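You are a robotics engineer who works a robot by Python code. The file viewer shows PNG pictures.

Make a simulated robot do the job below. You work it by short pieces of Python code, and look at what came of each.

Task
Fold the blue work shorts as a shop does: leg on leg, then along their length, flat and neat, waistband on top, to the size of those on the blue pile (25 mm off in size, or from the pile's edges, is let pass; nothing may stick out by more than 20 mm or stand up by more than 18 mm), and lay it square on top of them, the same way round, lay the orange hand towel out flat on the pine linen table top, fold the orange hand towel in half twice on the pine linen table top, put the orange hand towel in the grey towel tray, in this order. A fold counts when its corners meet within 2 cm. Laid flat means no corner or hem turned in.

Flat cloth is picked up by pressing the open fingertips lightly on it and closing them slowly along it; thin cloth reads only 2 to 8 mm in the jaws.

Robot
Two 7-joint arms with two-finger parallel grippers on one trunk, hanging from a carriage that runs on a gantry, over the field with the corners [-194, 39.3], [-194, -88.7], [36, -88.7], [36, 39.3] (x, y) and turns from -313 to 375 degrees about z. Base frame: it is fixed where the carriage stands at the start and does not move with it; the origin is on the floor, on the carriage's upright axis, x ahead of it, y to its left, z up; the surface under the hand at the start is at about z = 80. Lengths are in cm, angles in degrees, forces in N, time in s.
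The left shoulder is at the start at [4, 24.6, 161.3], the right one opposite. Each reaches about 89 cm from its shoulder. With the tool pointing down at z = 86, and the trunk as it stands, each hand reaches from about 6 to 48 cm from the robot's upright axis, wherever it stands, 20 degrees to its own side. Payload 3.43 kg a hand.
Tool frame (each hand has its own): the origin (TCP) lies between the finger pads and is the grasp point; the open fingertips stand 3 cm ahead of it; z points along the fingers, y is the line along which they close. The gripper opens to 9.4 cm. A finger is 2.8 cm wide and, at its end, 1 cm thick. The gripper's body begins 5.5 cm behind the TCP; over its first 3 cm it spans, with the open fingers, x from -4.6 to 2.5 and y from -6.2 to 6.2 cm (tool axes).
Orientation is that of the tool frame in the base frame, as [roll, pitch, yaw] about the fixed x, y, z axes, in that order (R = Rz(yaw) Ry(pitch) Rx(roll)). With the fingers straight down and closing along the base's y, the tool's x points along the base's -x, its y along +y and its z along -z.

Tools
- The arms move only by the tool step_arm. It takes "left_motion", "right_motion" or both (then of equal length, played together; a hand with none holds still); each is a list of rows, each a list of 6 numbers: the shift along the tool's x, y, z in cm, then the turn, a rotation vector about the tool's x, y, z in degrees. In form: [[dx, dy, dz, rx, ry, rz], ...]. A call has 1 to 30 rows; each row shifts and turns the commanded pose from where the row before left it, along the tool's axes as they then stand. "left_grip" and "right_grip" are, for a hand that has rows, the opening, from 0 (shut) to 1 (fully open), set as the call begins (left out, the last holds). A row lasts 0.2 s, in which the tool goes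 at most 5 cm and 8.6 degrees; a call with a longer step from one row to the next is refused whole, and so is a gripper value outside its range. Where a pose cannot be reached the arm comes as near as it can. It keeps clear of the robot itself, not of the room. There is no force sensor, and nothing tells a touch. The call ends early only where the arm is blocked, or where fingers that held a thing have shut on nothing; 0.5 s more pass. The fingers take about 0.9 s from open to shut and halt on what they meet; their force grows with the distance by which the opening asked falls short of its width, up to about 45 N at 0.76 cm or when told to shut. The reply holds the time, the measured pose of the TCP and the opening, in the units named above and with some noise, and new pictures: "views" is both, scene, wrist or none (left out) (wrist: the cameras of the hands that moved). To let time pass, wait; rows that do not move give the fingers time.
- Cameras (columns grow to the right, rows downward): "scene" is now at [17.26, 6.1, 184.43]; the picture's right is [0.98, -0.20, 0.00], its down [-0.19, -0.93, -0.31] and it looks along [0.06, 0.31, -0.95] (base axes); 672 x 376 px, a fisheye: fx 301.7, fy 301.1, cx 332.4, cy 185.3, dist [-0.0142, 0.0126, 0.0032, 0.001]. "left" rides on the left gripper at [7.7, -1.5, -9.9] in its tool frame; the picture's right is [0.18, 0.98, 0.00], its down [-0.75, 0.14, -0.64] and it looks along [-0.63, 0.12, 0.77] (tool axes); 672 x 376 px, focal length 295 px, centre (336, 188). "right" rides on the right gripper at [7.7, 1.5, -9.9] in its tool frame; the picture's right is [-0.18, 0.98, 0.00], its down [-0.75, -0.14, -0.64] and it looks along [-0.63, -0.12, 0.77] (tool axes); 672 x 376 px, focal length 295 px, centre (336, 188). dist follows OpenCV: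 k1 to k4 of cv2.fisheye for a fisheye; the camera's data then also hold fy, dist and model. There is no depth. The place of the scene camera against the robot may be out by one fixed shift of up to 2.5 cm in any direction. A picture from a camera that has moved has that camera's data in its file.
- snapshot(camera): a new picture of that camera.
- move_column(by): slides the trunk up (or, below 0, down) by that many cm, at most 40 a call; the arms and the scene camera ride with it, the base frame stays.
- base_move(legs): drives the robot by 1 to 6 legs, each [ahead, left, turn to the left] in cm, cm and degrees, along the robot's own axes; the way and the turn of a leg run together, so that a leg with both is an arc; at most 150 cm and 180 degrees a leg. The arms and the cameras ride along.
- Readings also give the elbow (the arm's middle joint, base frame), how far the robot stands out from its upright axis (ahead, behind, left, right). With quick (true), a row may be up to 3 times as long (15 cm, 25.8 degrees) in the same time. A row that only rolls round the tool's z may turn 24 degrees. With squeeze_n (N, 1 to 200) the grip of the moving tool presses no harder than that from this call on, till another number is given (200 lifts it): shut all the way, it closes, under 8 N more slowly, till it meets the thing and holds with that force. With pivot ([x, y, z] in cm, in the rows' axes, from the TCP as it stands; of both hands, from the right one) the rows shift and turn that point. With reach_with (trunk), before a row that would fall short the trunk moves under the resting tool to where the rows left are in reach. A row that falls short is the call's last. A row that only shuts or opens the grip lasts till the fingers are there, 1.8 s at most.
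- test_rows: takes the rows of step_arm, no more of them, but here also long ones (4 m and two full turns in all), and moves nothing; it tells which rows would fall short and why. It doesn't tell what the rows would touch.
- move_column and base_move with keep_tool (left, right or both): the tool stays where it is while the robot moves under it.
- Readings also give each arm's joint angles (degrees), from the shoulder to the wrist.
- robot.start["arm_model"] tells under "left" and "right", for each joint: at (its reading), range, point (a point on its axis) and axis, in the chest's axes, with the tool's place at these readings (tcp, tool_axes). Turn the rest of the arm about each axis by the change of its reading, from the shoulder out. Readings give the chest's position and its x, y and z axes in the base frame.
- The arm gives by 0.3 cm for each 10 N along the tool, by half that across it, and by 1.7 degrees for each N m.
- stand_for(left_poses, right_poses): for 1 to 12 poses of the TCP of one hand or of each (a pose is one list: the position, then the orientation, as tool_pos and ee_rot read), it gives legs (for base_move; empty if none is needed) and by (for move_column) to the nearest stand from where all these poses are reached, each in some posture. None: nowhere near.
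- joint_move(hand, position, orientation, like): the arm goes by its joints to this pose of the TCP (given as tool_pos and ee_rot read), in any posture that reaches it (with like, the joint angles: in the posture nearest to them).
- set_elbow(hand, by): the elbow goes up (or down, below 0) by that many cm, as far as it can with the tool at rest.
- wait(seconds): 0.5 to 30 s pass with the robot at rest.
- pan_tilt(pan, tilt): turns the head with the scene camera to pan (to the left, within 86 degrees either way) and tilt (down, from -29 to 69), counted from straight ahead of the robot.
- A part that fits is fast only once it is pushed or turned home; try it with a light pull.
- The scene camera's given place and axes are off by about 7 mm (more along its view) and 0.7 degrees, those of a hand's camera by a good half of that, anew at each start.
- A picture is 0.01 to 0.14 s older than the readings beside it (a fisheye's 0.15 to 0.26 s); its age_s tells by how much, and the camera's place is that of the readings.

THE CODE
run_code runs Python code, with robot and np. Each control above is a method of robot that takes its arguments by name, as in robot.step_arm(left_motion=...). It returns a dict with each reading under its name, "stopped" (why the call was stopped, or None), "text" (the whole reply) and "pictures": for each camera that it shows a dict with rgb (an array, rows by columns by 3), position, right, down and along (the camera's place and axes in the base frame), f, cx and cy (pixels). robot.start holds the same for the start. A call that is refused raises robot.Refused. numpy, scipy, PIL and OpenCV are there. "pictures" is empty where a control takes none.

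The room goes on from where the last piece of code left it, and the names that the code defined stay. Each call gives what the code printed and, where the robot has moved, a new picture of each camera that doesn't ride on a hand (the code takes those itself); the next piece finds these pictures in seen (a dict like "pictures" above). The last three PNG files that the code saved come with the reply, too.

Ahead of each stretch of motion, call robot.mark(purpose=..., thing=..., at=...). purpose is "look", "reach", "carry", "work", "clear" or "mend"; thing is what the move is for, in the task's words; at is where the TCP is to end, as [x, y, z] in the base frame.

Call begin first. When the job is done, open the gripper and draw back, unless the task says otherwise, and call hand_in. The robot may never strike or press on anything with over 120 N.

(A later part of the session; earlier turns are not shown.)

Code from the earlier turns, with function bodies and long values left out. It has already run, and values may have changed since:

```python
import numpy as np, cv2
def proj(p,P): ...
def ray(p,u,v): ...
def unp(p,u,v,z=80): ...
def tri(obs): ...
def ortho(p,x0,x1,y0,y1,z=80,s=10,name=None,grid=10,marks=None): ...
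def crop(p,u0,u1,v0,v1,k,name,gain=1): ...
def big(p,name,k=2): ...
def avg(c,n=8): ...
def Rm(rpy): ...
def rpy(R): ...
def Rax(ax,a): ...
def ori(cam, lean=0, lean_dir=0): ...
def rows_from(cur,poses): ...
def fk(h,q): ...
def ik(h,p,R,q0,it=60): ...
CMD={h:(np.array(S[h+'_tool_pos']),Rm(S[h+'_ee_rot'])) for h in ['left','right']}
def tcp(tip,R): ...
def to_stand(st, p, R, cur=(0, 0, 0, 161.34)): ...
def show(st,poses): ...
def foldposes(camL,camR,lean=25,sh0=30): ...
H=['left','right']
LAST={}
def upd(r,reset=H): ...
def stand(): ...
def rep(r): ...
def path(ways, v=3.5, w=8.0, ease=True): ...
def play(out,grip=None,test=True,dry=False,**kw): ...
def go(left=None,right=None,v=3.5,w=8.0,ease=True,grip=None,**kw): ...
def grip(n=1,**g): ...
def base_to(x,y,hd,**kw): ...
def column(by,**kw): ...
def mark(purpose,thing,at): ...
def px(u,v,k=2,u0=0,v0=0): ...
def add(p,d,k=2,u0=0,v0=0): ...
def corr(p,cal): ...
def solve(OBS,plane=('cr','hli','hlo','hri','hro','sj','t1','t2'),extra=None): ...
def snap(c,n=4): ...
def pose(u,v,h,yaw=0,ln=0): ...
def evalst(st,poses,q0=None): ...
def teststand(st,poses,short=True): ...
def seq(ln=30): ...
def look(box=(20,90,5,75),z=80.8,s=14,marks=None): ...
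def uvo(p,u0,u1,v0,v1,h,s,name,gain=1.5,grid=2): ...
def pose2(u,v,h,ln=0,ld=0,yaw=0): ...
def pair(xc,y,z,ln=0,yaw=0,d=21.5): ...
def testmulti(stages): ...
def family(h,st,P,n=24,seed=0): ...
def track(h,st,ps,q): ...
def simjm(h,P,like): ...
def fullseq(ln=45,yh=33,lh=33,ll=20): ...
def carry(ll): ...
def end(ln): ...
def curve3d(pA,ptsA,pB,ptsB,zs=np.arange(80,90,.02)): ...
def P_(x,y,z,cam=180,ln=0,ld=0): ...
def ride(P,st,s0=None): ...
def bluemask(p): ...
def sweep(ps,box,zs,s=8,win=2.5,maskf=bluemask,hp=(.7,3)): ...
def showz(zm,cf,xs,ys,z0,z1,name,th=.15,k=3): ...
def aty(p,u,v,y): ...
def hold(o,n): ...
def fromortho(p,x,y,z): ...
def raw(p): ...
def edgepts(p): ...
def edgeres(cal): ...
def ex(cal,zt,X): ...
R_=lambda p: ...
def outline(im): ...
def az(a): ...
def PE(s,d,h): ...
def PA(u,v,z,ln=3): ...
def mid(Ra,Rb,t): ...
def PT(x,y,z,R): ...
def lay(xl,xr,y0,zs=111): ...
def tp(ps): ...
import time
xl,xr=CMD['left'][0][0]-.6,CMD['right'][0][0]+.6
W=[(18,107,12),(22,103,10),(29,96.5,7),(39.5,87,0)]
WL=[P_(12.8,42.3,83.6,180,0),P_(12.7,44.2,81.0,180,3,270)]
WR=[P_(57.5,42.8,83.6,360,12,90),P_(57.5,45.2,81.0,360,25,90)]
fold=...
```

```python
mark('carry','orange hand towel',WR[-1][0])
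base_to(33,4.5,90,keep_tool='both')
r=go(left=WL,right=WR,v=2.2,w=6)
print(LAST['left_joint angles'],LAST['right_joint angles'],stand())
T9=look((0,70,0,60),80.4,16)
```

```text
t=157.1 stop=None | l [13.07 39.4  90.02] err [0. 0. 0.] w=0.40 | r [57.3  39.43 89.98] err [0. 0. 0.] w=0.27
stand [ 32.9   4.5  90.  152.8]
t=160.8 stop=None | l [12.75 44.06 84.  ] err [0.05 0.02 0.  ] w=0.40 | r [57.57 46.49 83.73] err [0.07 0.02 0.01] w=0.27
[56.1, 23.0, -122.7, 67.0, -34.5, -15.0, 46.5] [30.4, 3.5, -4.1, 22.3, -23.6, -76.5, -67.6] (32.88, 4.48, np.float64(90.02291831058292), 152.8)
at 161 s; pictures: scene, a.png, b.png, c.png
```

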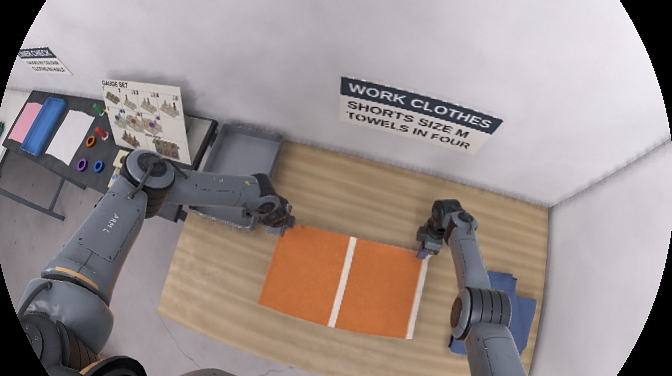

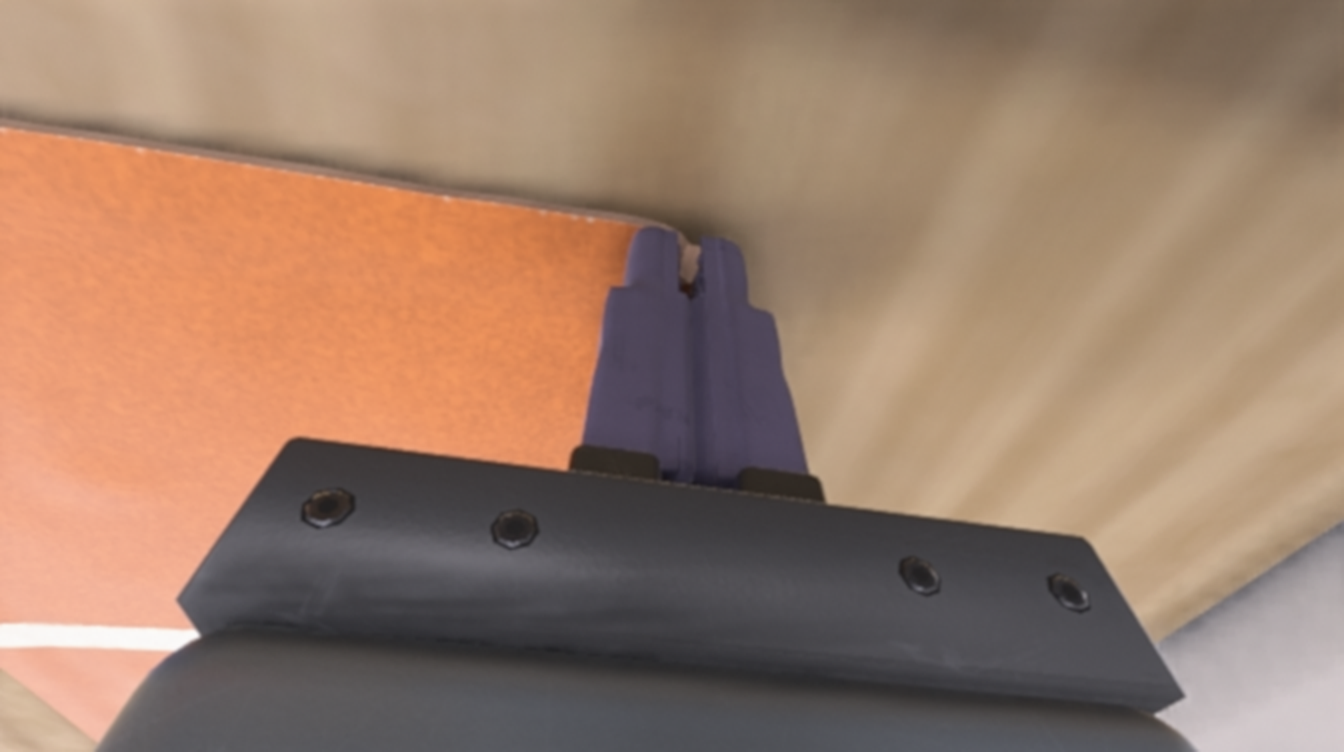

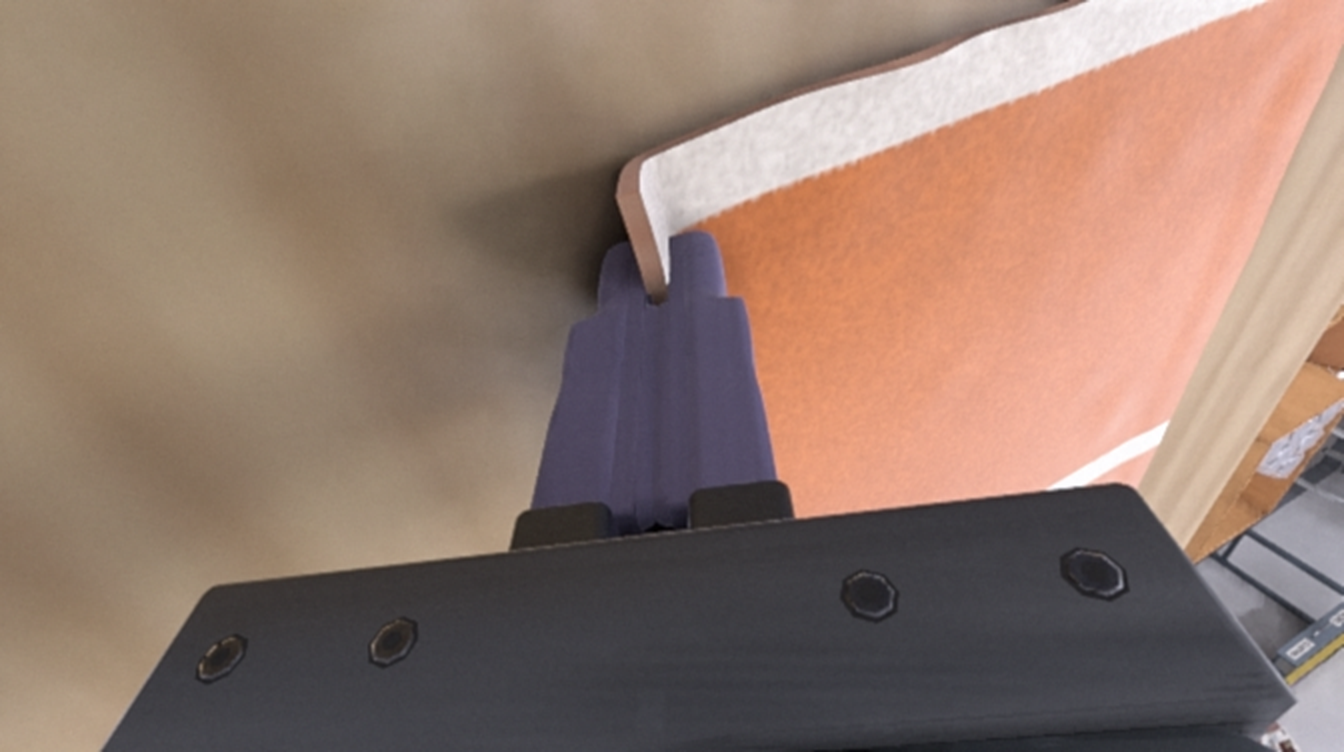

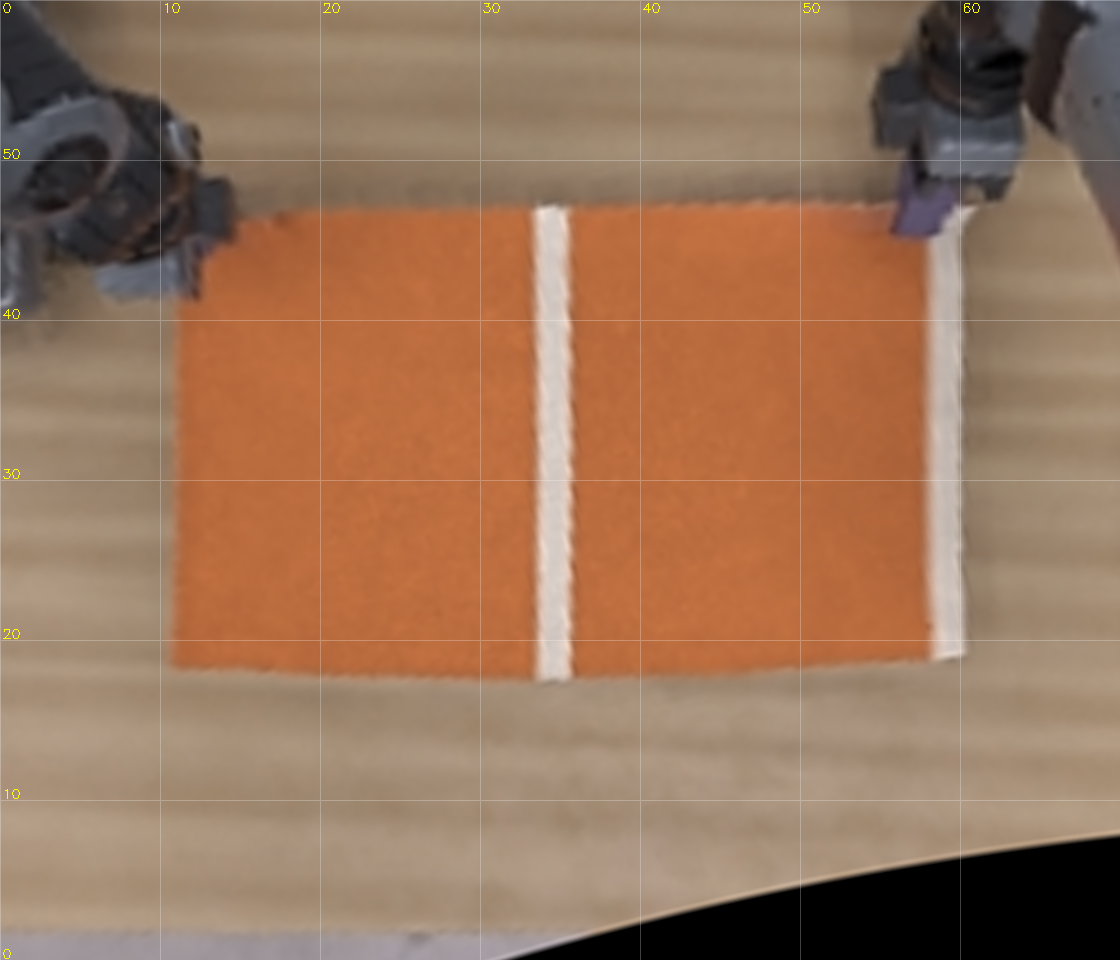

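```python
L=[P_(12.7,44.2,81.05,180,3,270),P_(12.7,44.3,81.2,180,3,270),P_(12.7,44.4,81.5,180,2,270),P_(12.7,44.6,83,180,0),P_(12.7,44.8,85,180,0)]
Rr=[P_(57.5,45.3,81.3,360,25,90),P_(57.5,45.5,81.9,360,24,90),P_(57.6,45.7,82.4,360,21,90),P_(57.8,45.8,83.6,360,14,90),P_(58,45.8,85,360,7,90)]
mark('clear','orange hand towel',L[-1][0])
r=play({'left':L,'right':Rr},grip={'left':4.8,'right':4.8})
time.sleep(1)
T10=look((0,70,0,60),80.4,16)
```

```text
t=162.4 stop=None | l [12.65 44.86 88.04] err [-0.05  0.06  0.04] w=4.81 | r [58.03 46.24 87.95] err [ 0.03  0.07 -0.03] w=4.79
at 162 s; pictures: scene, a.png, b.png, c.png
```

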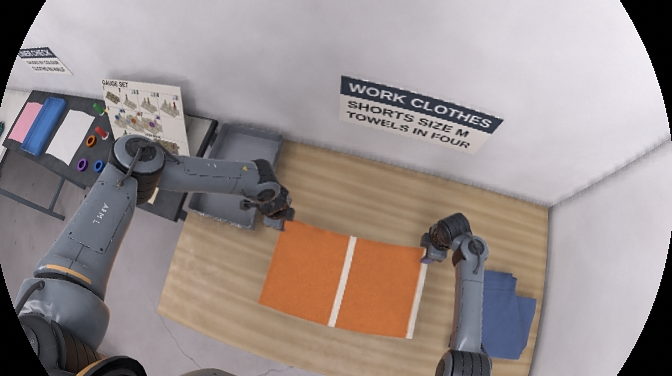

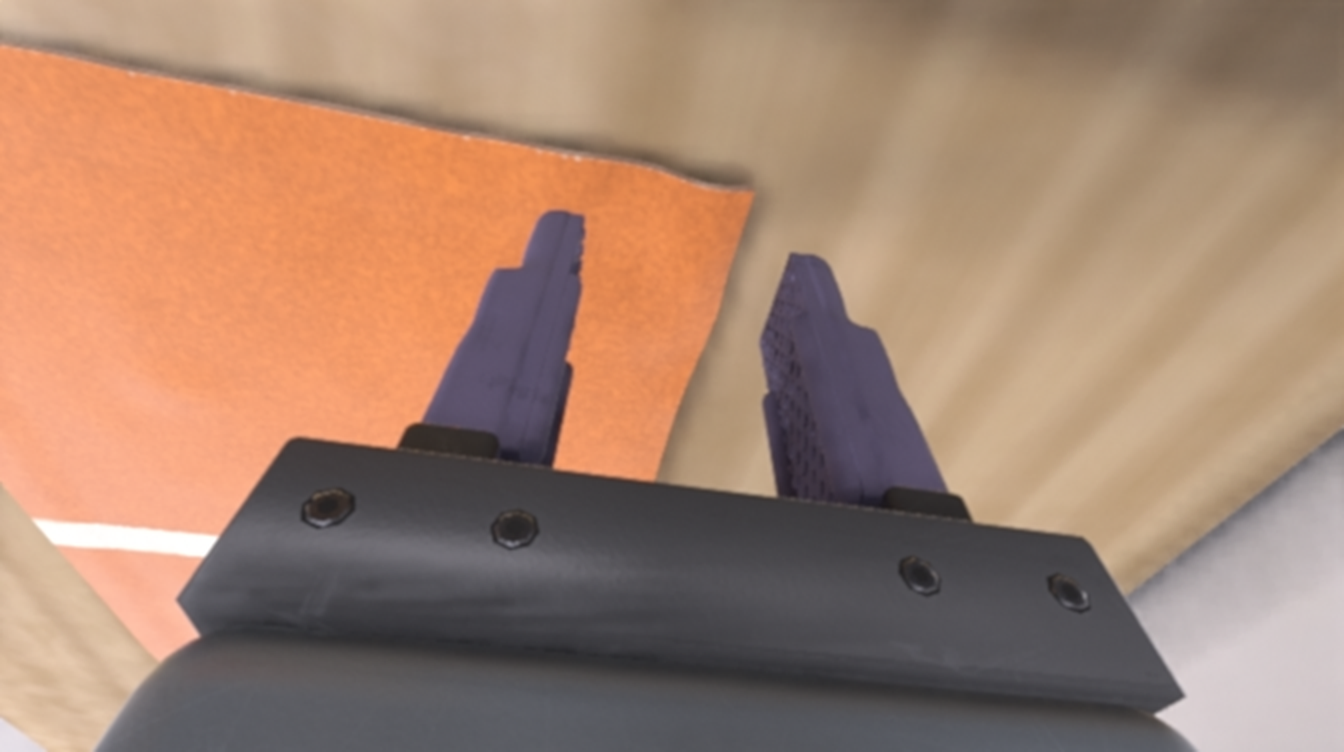

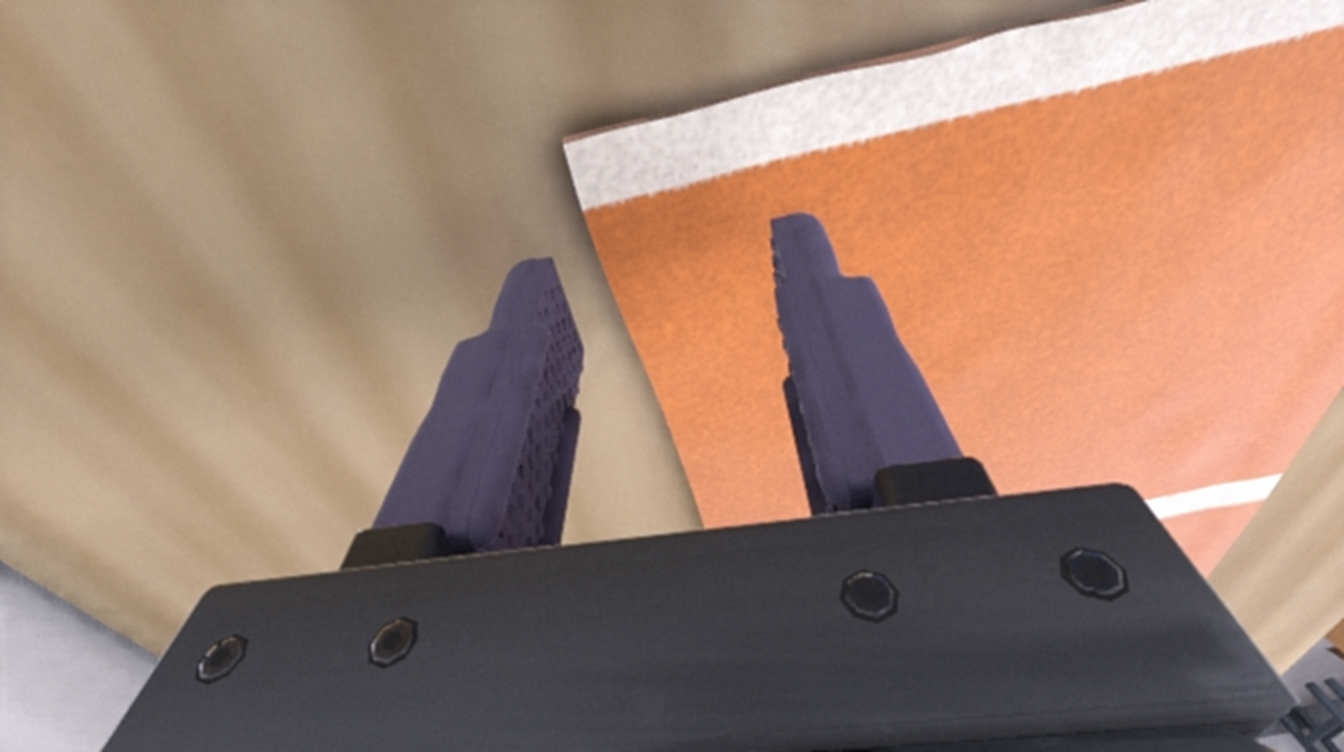

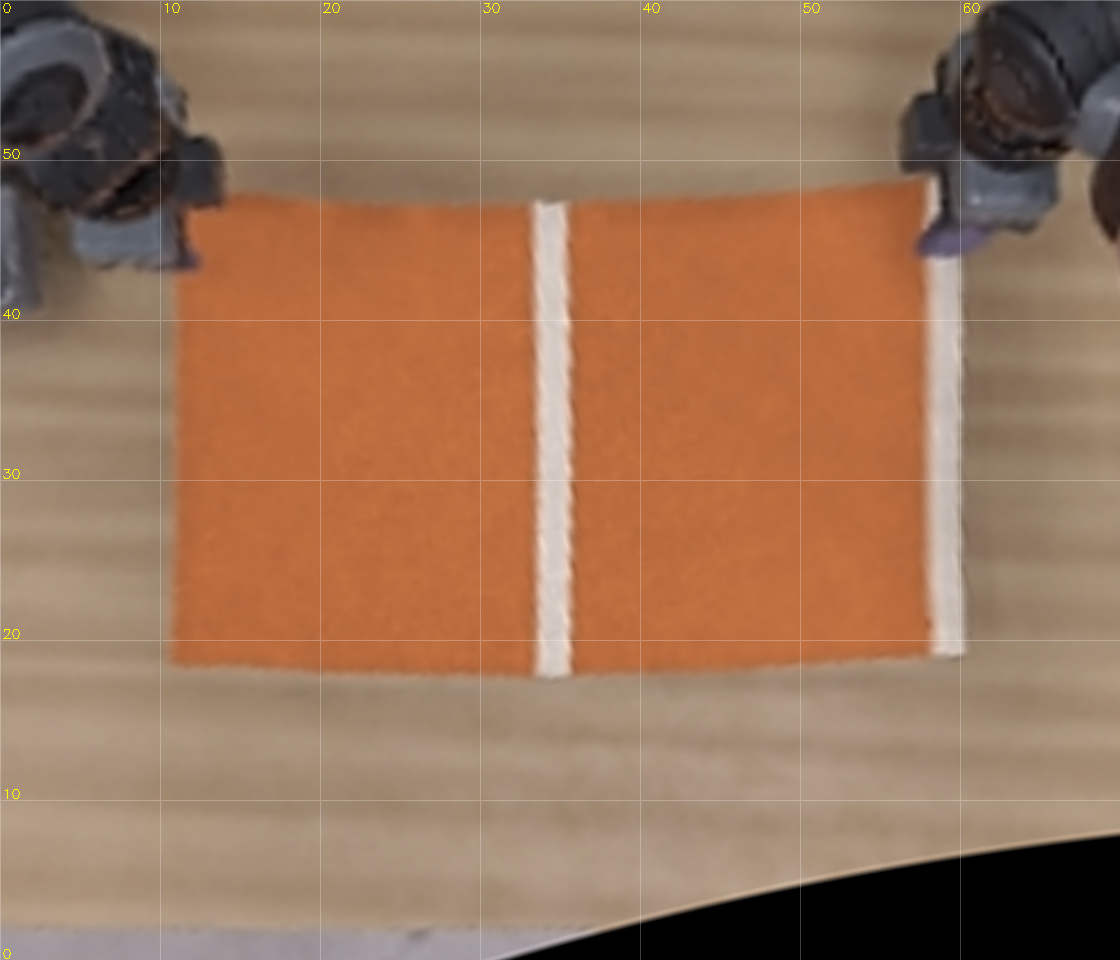

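```python
r=robot.wait(seconds=1.5); upd(r,reset=[])
T10={c:snap(c,6) for c in H+['scene']}
Lp,Rp,Sp=T10['left'],T10['right'],T10['scene']
print('far left',unp(Lp,*px(754,192),80.45).round(2),[unp(Lp,*px(*uv),80.45).round(2) for uv in [(718,310),(660,478),(560,156),(230,92),(5,47)]])
print('far right',unp(Rp,*px(563,143),80.45).round(2),[unp(Rp,*px(*uv),80.45).round(2) for uv in [(584,209),(650,380),(704,524),(800,88),(1100,15)]])
print('stripe near',unp(Lp,*px(42,533),80.45).round(2),unp(Rp,*px(1277,486),80.45).round(2),tri([(Lp,*px(42,533)),(Rp,*px(1277,486))]))
def omask(im):
    im=im.astype(float); return ((im[...,0]-im[...,2])>95)&((im[...,0]-im[...,1])>50)
ortho(Sp,5,65,12,54,80.45,20,'c.png',grid=5)
ortho(Lp,5,40,15,54,80.45,20,'a.png',grid=5); ortho(Rp,30,65,15,54,80.45,20,'b.png',grid=5)
```

```text
far left [11.78 47.1  80.45] [array([16.19, 47.01, 80.45]), array([25.47, 46.53, 80.45]), array([11.79, 41.17, 80.45]), array([11.71, 32.05, 80.45]), array([11.63, 26.48, 80.45])]
far right [60.3  47.78 80.45] [array([58.37, 47.74, 80.45]), array([51.53, 47.23, 80.45]), array([42.43, 46.61, 80.45]), array([60.27, 41.21, 80.45]), array([60.31, 33.05, 80.45])]
stripe near [35.47 16.81 80.45] [34.73 16.34 80.45] (array([35.27227664, 16.92554738, 80.65665447]), [array([-1.4,  0.8]), array([-1.5, -0.5])])
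at 164 s; pictures: scene, c.png, a.png, b.png
```

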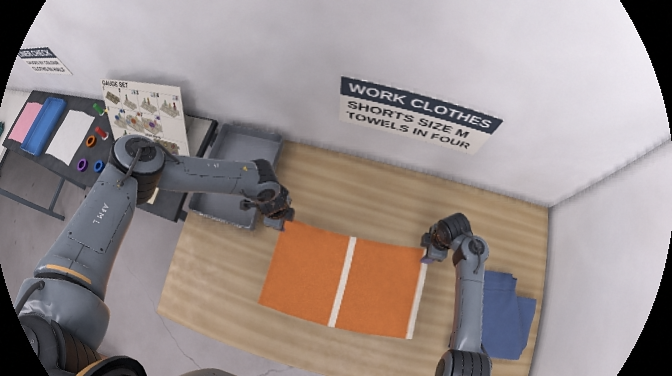

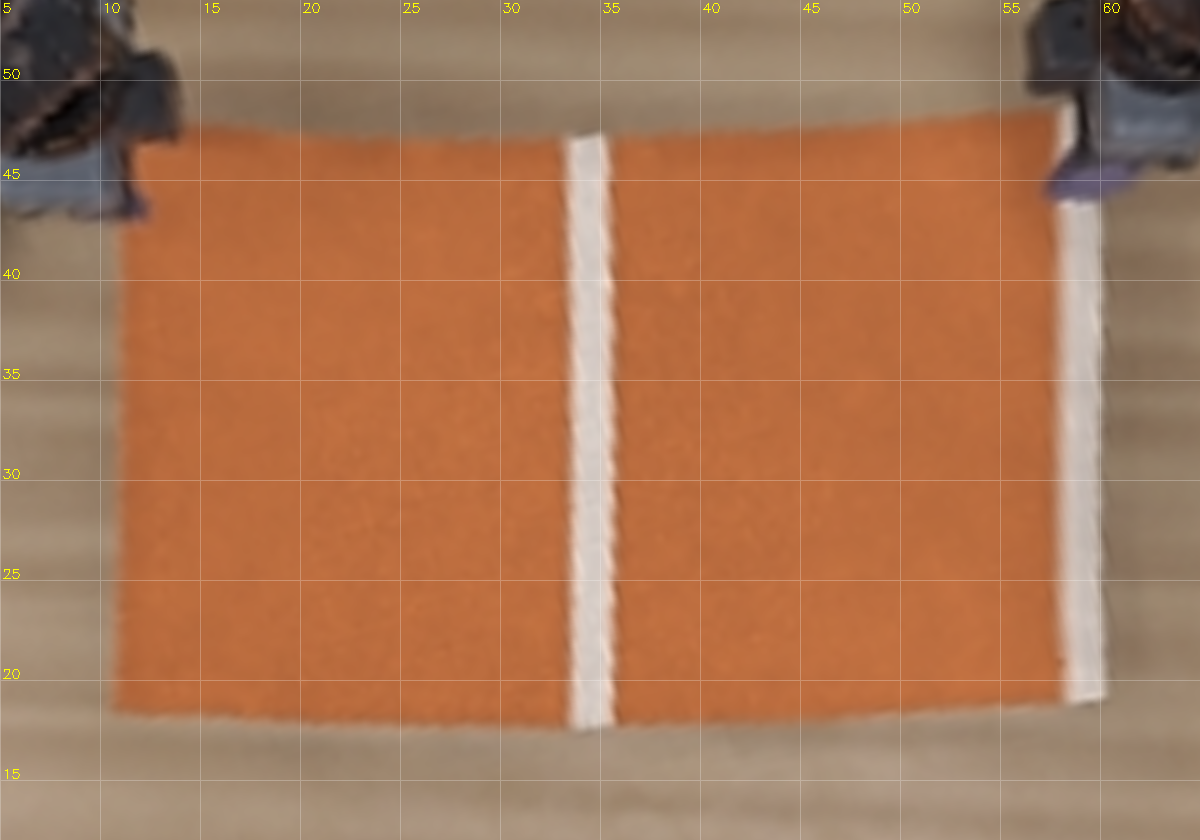

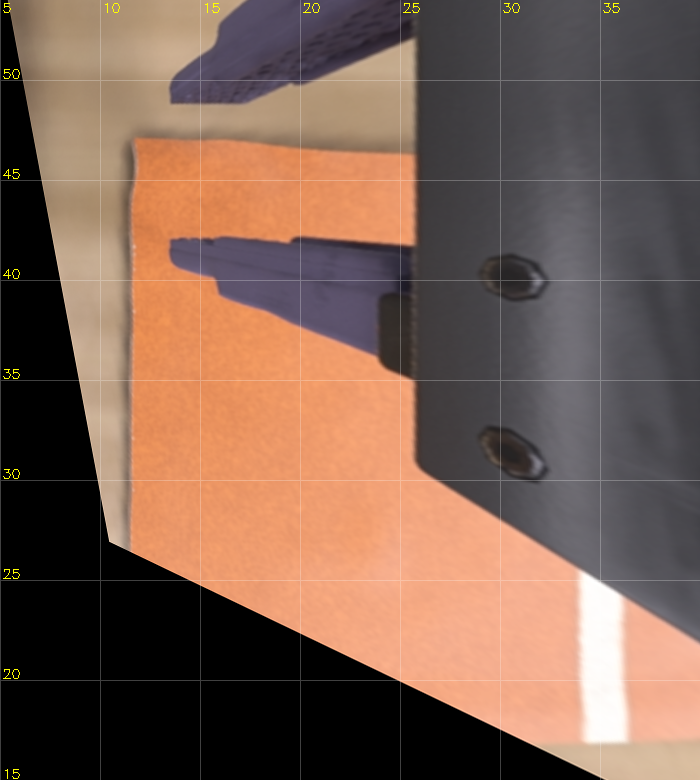

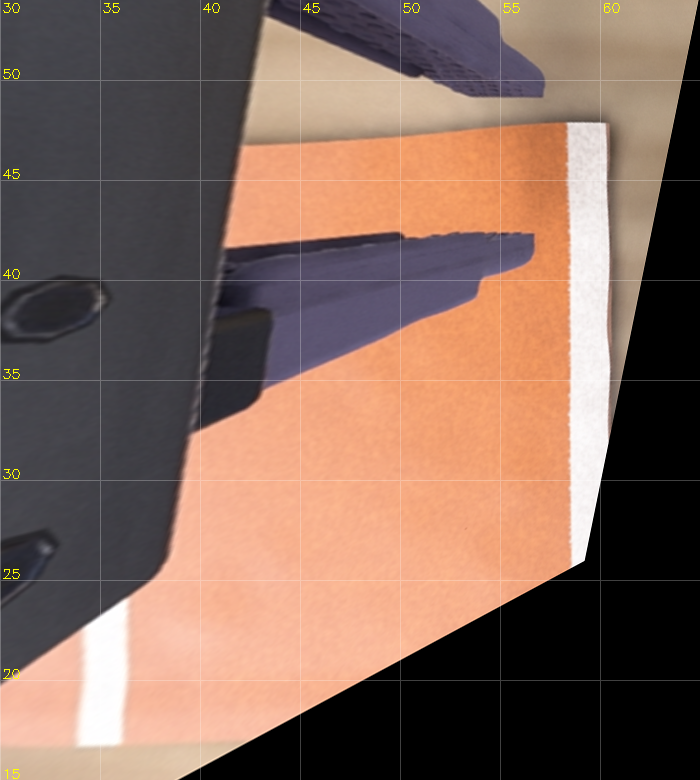

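```python
def PL(y,z,l=3,x=13.2): return P_(x,y,z,180,l,90)
def PR(y,z,l=3,x=58.85): return P_(x,y,z,360,l,90)
yl,yr=45.25,45.95
mark('reach','orange hand towel',PR(yr-2,80)[0])
r=go(left=[PL(yl,81.2),PL(yl,79.97)],right=[PR(yr,81.2),PR(yr,79.97)],v=[2.0,0.7],ease=False)
r=play({'left':[PL(yl-.55,79.97),PL(yl-1.1,79.97)],'right':[PR(yr-.55,79.97),PR(yr-1.1,79.97)]},grip={'left':2.6,'right':2.6},test=False)
r=play({'left':[PL(yl-1.55,79.97),PL(yl-2,79.99),PL(yl-2,79.99)],'right':[PR(yr-1.55,79.97),PR(yr-2,79.99),PR(yr-2,79.99)]},grip={'left':0,'right':0},test=False)
T11={c:snap(c,3) for c in H}
crop(T11['left'],250,430,70,190,6,'a.png',1.2);crop(T11['right'],240,420,70,190,6,'b.png',1.2)
```

```text
t=165.0 stop=None | l [13.25 45.42 83.19] err [0.05 0.01 0.22] w=4.83 | r [58.87 46.18 83.18] err [0.02 0.07 0.21] w=4.81
t=166.4 stop=None | l [13.26 44.45 83.25] err [0.06 0.14 0.28] w=2.08 | r [58.9  45.3  83.24] err [0.05 0.29 0.27] w=2.58
t=167.7 stop=None | l [13.26 43.75 83.43] err [0.06 0.34 0.44] w=0.63 | r [58.83 44.49 83.31] err [-0.02  0.38  0.32] w=0.88
at 168 s; pictures: scene, a.png, b.png
```

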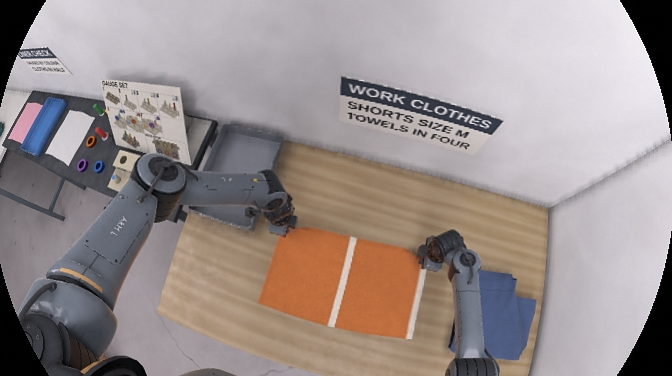

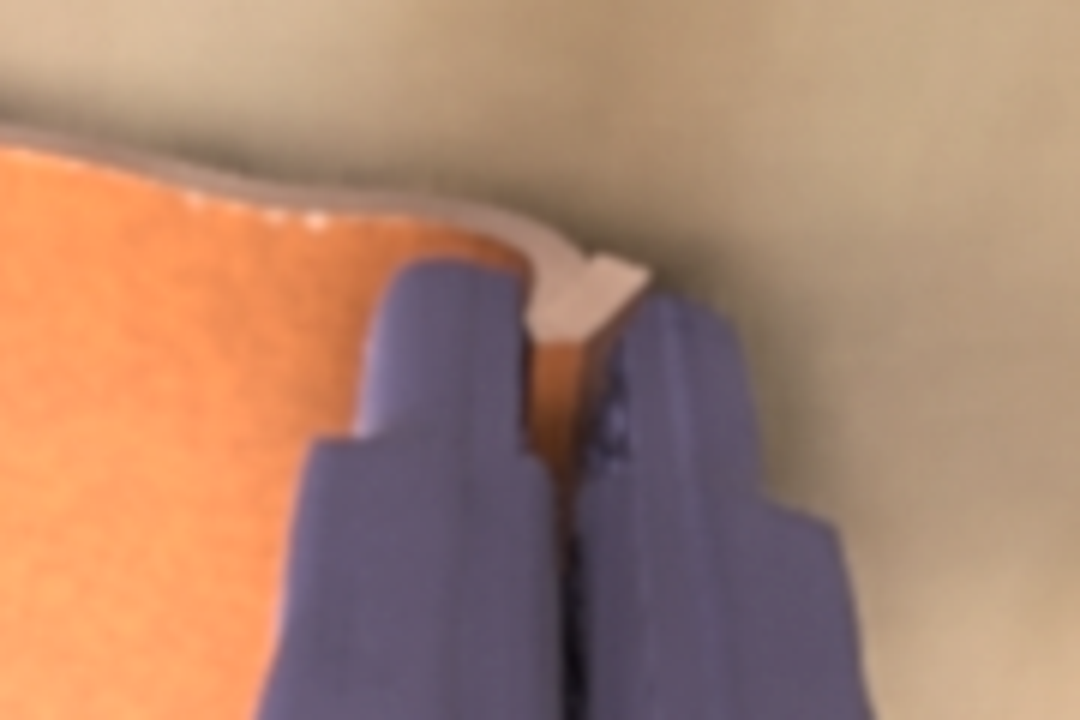

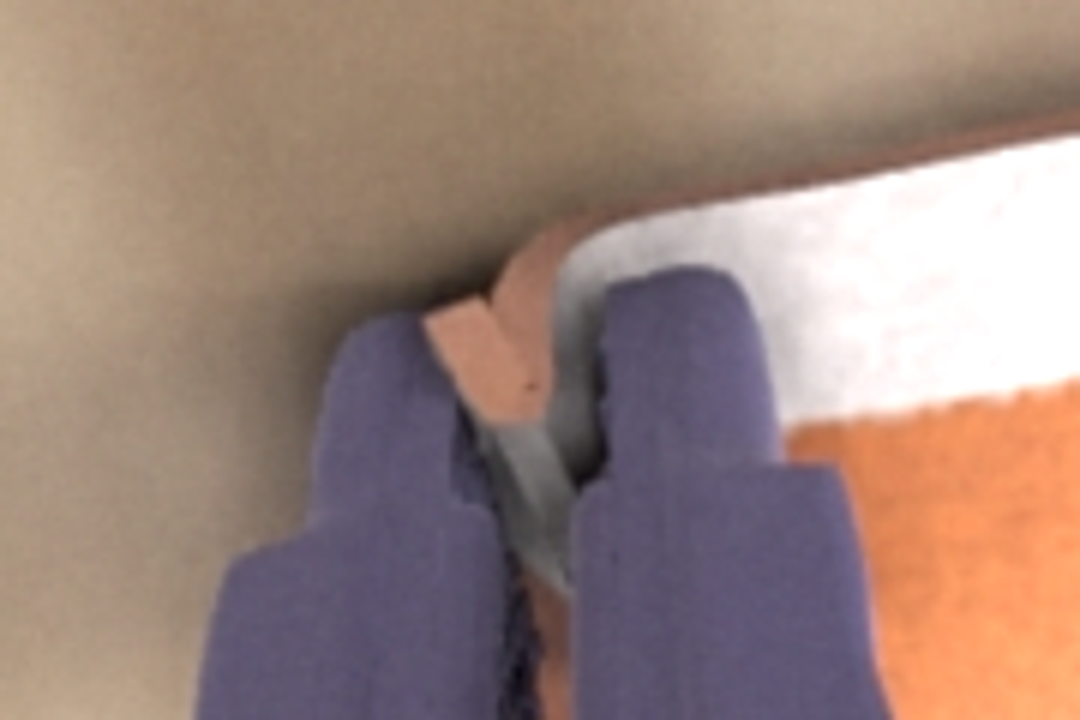

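```python
W=[(42.8,82.3,2,0),(38,87.3,-2,.4),(32.4,90.3,-10,.8),(27,88,-20,1),(23,84.5,-28,1),(21.3,82.6,-32,1)]
L=[PL(y,z,l,13.2-.45*k) for y,z,l,k in W]; Rr=[PR(y+.6,z,l,58.85+.25*k) for y,z,l,k in W]
mark('work','orange hand towel',Rr[-1][0])
r=go(left=L,right=Rr,v=[1.6,2.4,2.4,2.4,2.2,1.6],w=6)
print(LAST['left_joint angles'],LAST['right_joint angles'],stand())
T12=look((5,65,10,50),80.6,20)
```

```text
t=171.3 stop=None | l [12.75 19.8  85.15] err [0.   0.09 0.01] w=0.46 | r [59.09 20.31 85.17] err [-0.01 -0.    0.03] w=0.42
[31.7, 28.8, -146.0, 90.2, 56.6, -61.2, -0.6] [-41.9, 27.2, -27.5, 95.2, 20.5, -19.3, -63.6] (32.87, 4.51, np.float64(90.02864788736923), 152.86)
at 171 s; pictures: scene, a.png, b.png, c.png
```

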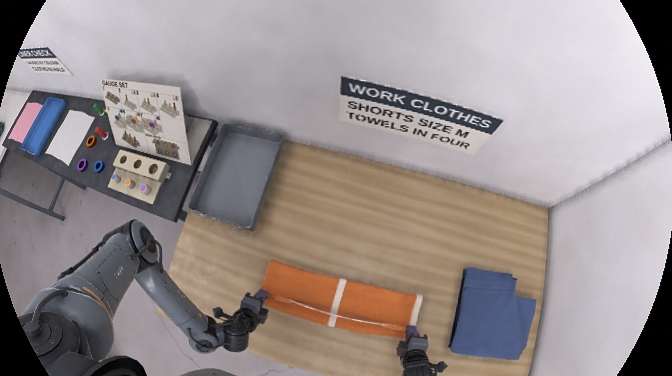

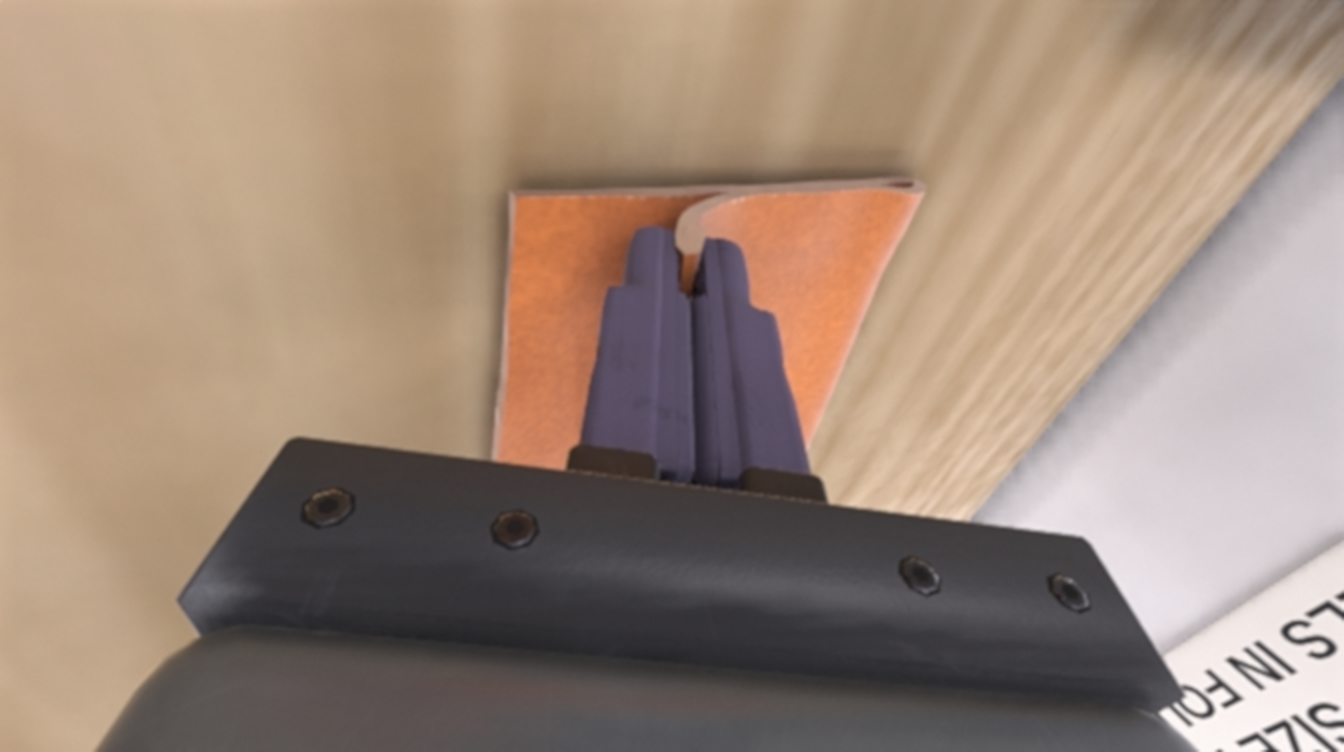

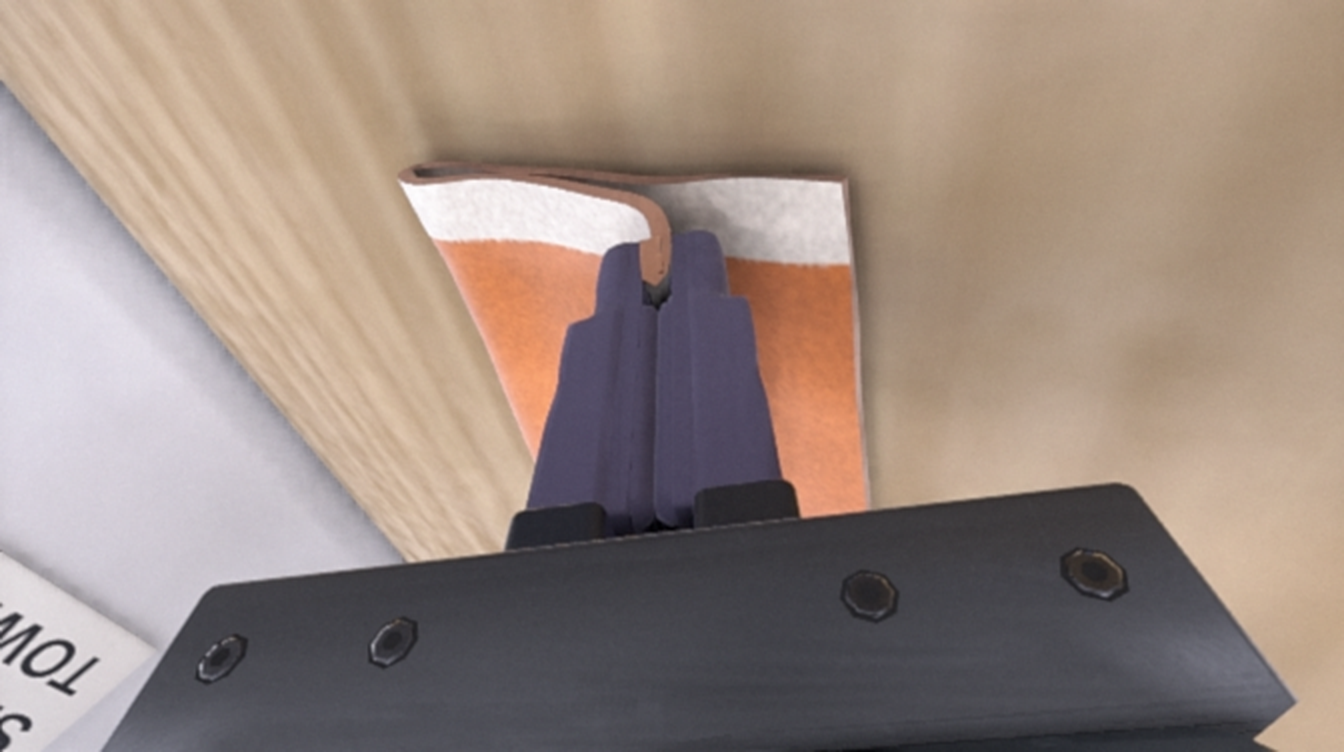

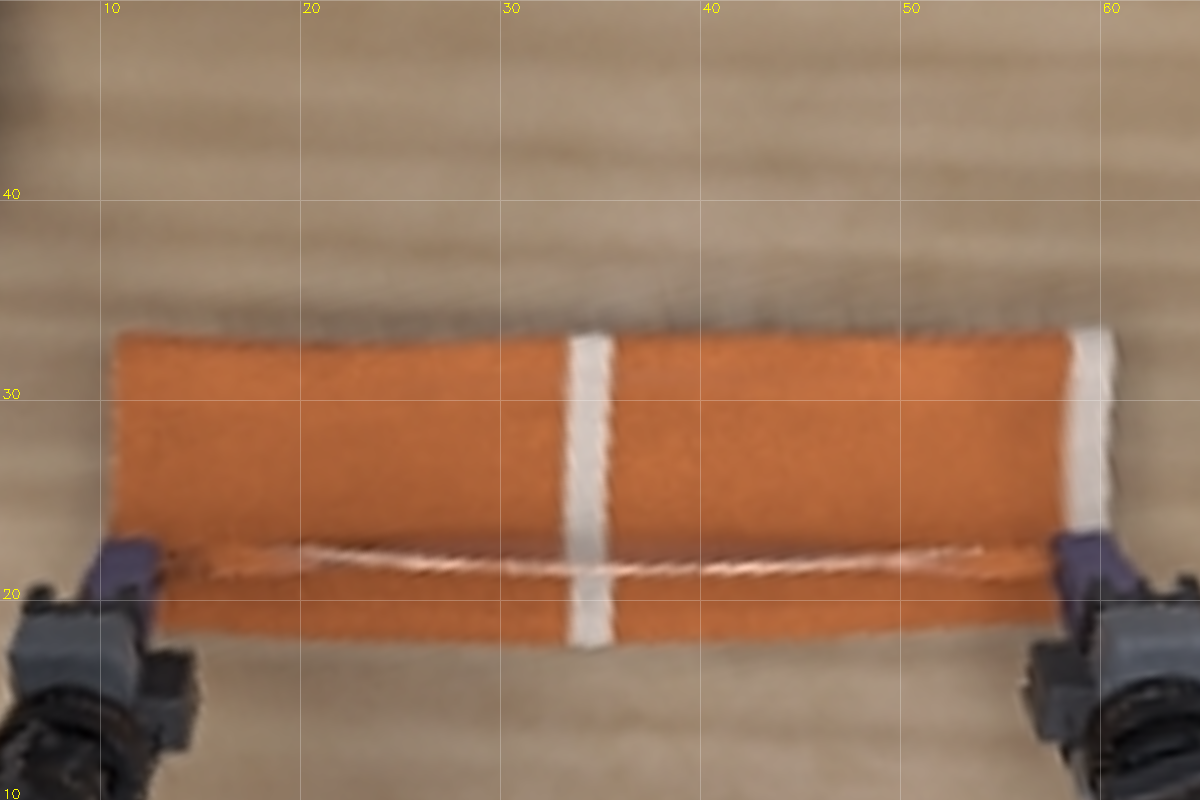

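```python
Lp,Rp=T12['left'],T12['right']
print('L corner',unp(Lp,*px(513,195),80.45).round(2),'crease',[unp(Lp,*px(923,186),z).round(2) for z in (81,81.3,81.7)])
print('R corner',unp(Rp,*px(845,182),80.45).round(2),'crease',[unp(Rp,*px(400,178),z).round(2) for z in (81,81.3,81.7)])
crop(Lp,240,480,70,160,6,'a.png',1.1);crop(Rp,190,430,60,160,6,'b.png',1.1)
# edge profile in the plane of the short edges
for p,x,pts in [(Lp,11.4,[(513,192),(700,188),(900,180),(922,186),(890,186),(800,188),(730,195),(700,207),(686,225),(690,250)]),(Rp,60.45,[(845,179),(640,182),(430,163),(402,177),(450,175),(560,180),(640,200),(660,230),(655,283)])]:
    for uv in pts:
        d=ray(p,*px(*uv)); o=p['position']; print((o+d*(x-o[0])/d[0]).round(1),end=' ')
    print()
```

```text
L corner [11.21 17.8  80.45] crease [array([11.51, 32.25, 81.  ]), array([11.35, 31.76, 81.3 ]), array([11.14, 31.12, 81.7 ])]
R corner [60.77 18.46 80.45] crease [array([60.34, 33.61, 81.  ]), array([60.49, 33.09, 81.3 ]), array([60.7 , 32.41, 81.7 ])]
[11.4 18.  79.9] [11.4 23.2 80.3] [11.4 31.3 80.7] [11.4 31.9 81.2] [11.4 30.4 81. ] [11.4 26.6 80.7] [11.4 23.8 80.8] [11.4 22.5 81.4] [11.4 21.5 82.2] [11.4 20.9 83.3] 
[60.4 18.7 79.6] [60.4 23.9 80.4] [60.4 33.1 80. ] [60.4 33.2 81.1] [60.4 31.2 80.8] [60.4 26.6 80.6] [60.4 23.3 81.4] [60.4 21.9 82.7] [60.4 20.7 84.6]
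at 171 s; pictures: a.png, b.png
```

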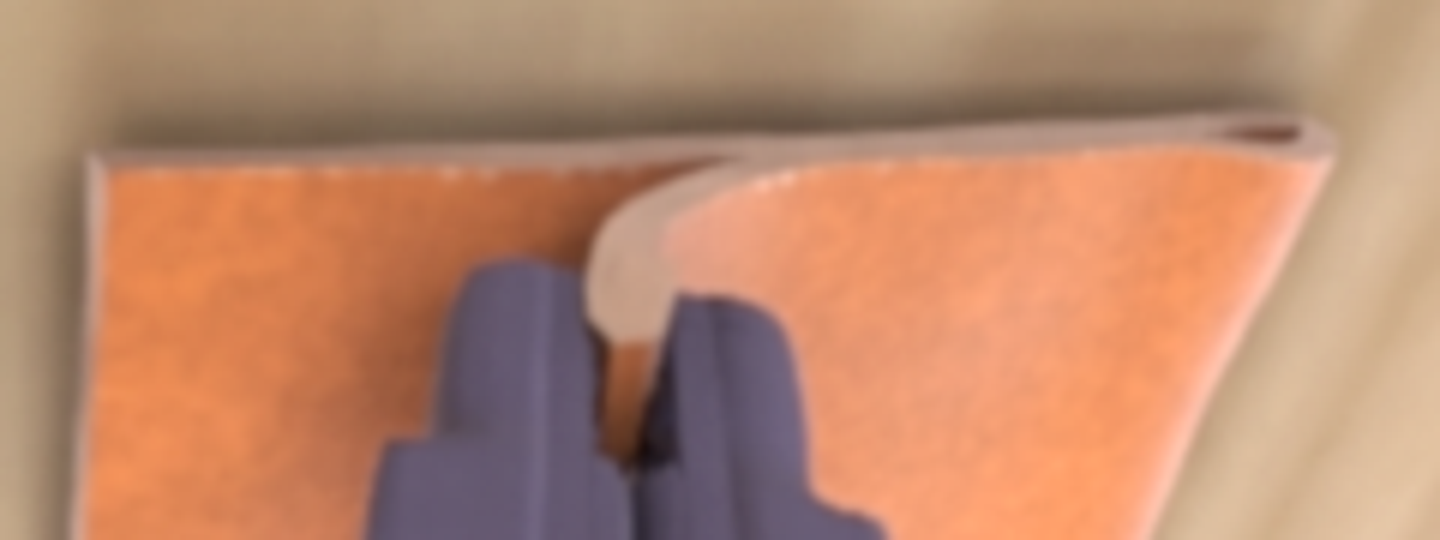

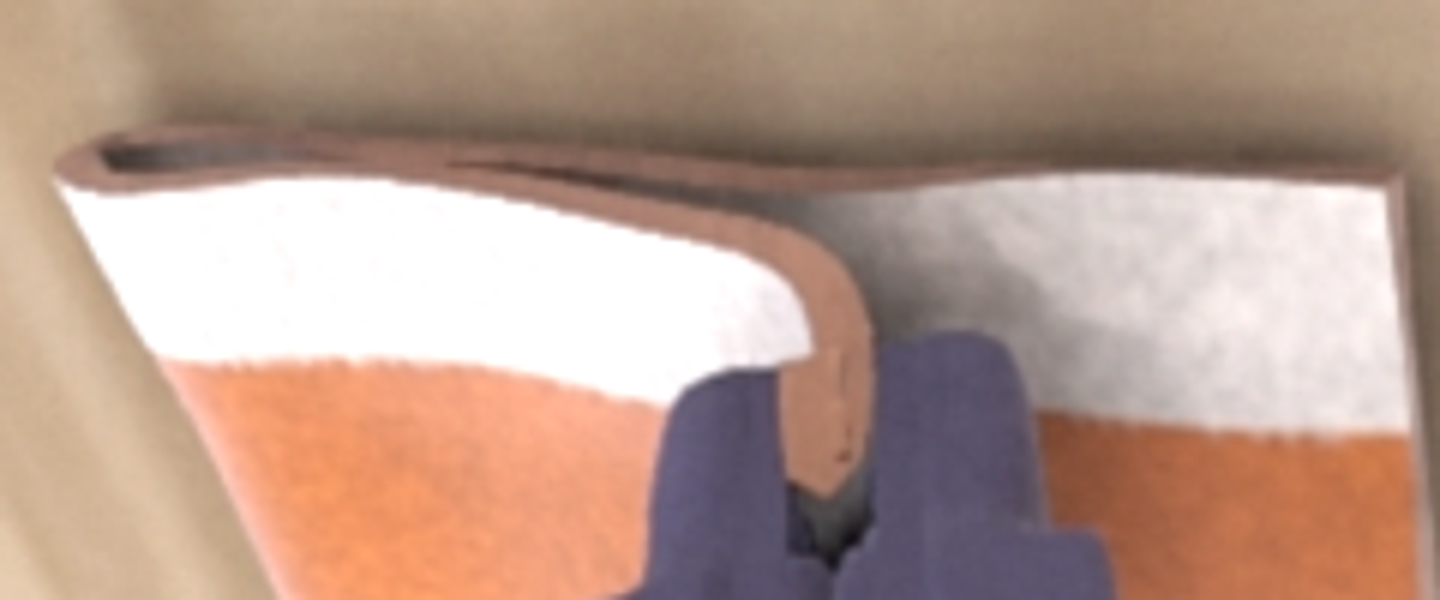

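```python
xl,xr=12.7,59.2
r=go(left=[PL(20.5,81.7,-35,xl)],right=[PR(21.3,81.7,-35,xr)],v=.8)
W=[(0,82.1,-35),(-.1,82.6,-35),(-.5,82.9,-33),(-1.6,83.4,-28),(-3,84.3,-21),(-4,85.6,-14),(-4.3,86.5,-10)]
L=[PL(20.5+y,z,l,xl) for y,z,l in W]; Rr=[PR(21.3+y,z,l,xr) for y,z,l in W]
mark('clear','orange hand towel',Rr[-1][0])
r=play({'left':L,'right':Rr},grip={'left':3.6,'right':3.6})
time.sleep(1)
T13=look((5,65,10,50),80.6,20)
```

```text
t=172.4 stop=None | l [12.7  18.81 84.14] err [ 0.    0.03 -0.02] w=0.46 | r [59.19 19.54 84.14] err [-0.01 -0.04 -0.02] w=0.42
t=174.5 stop=None | l [12.69 15.71 89.46] err [-0.01  0.03  0.01] w=3.57 | r [59.19 16.51 89.48] err [-0.01  0.03  0.03] w=3.61
at 174 s; pictures: scene, a.png, b.png, c.png
```

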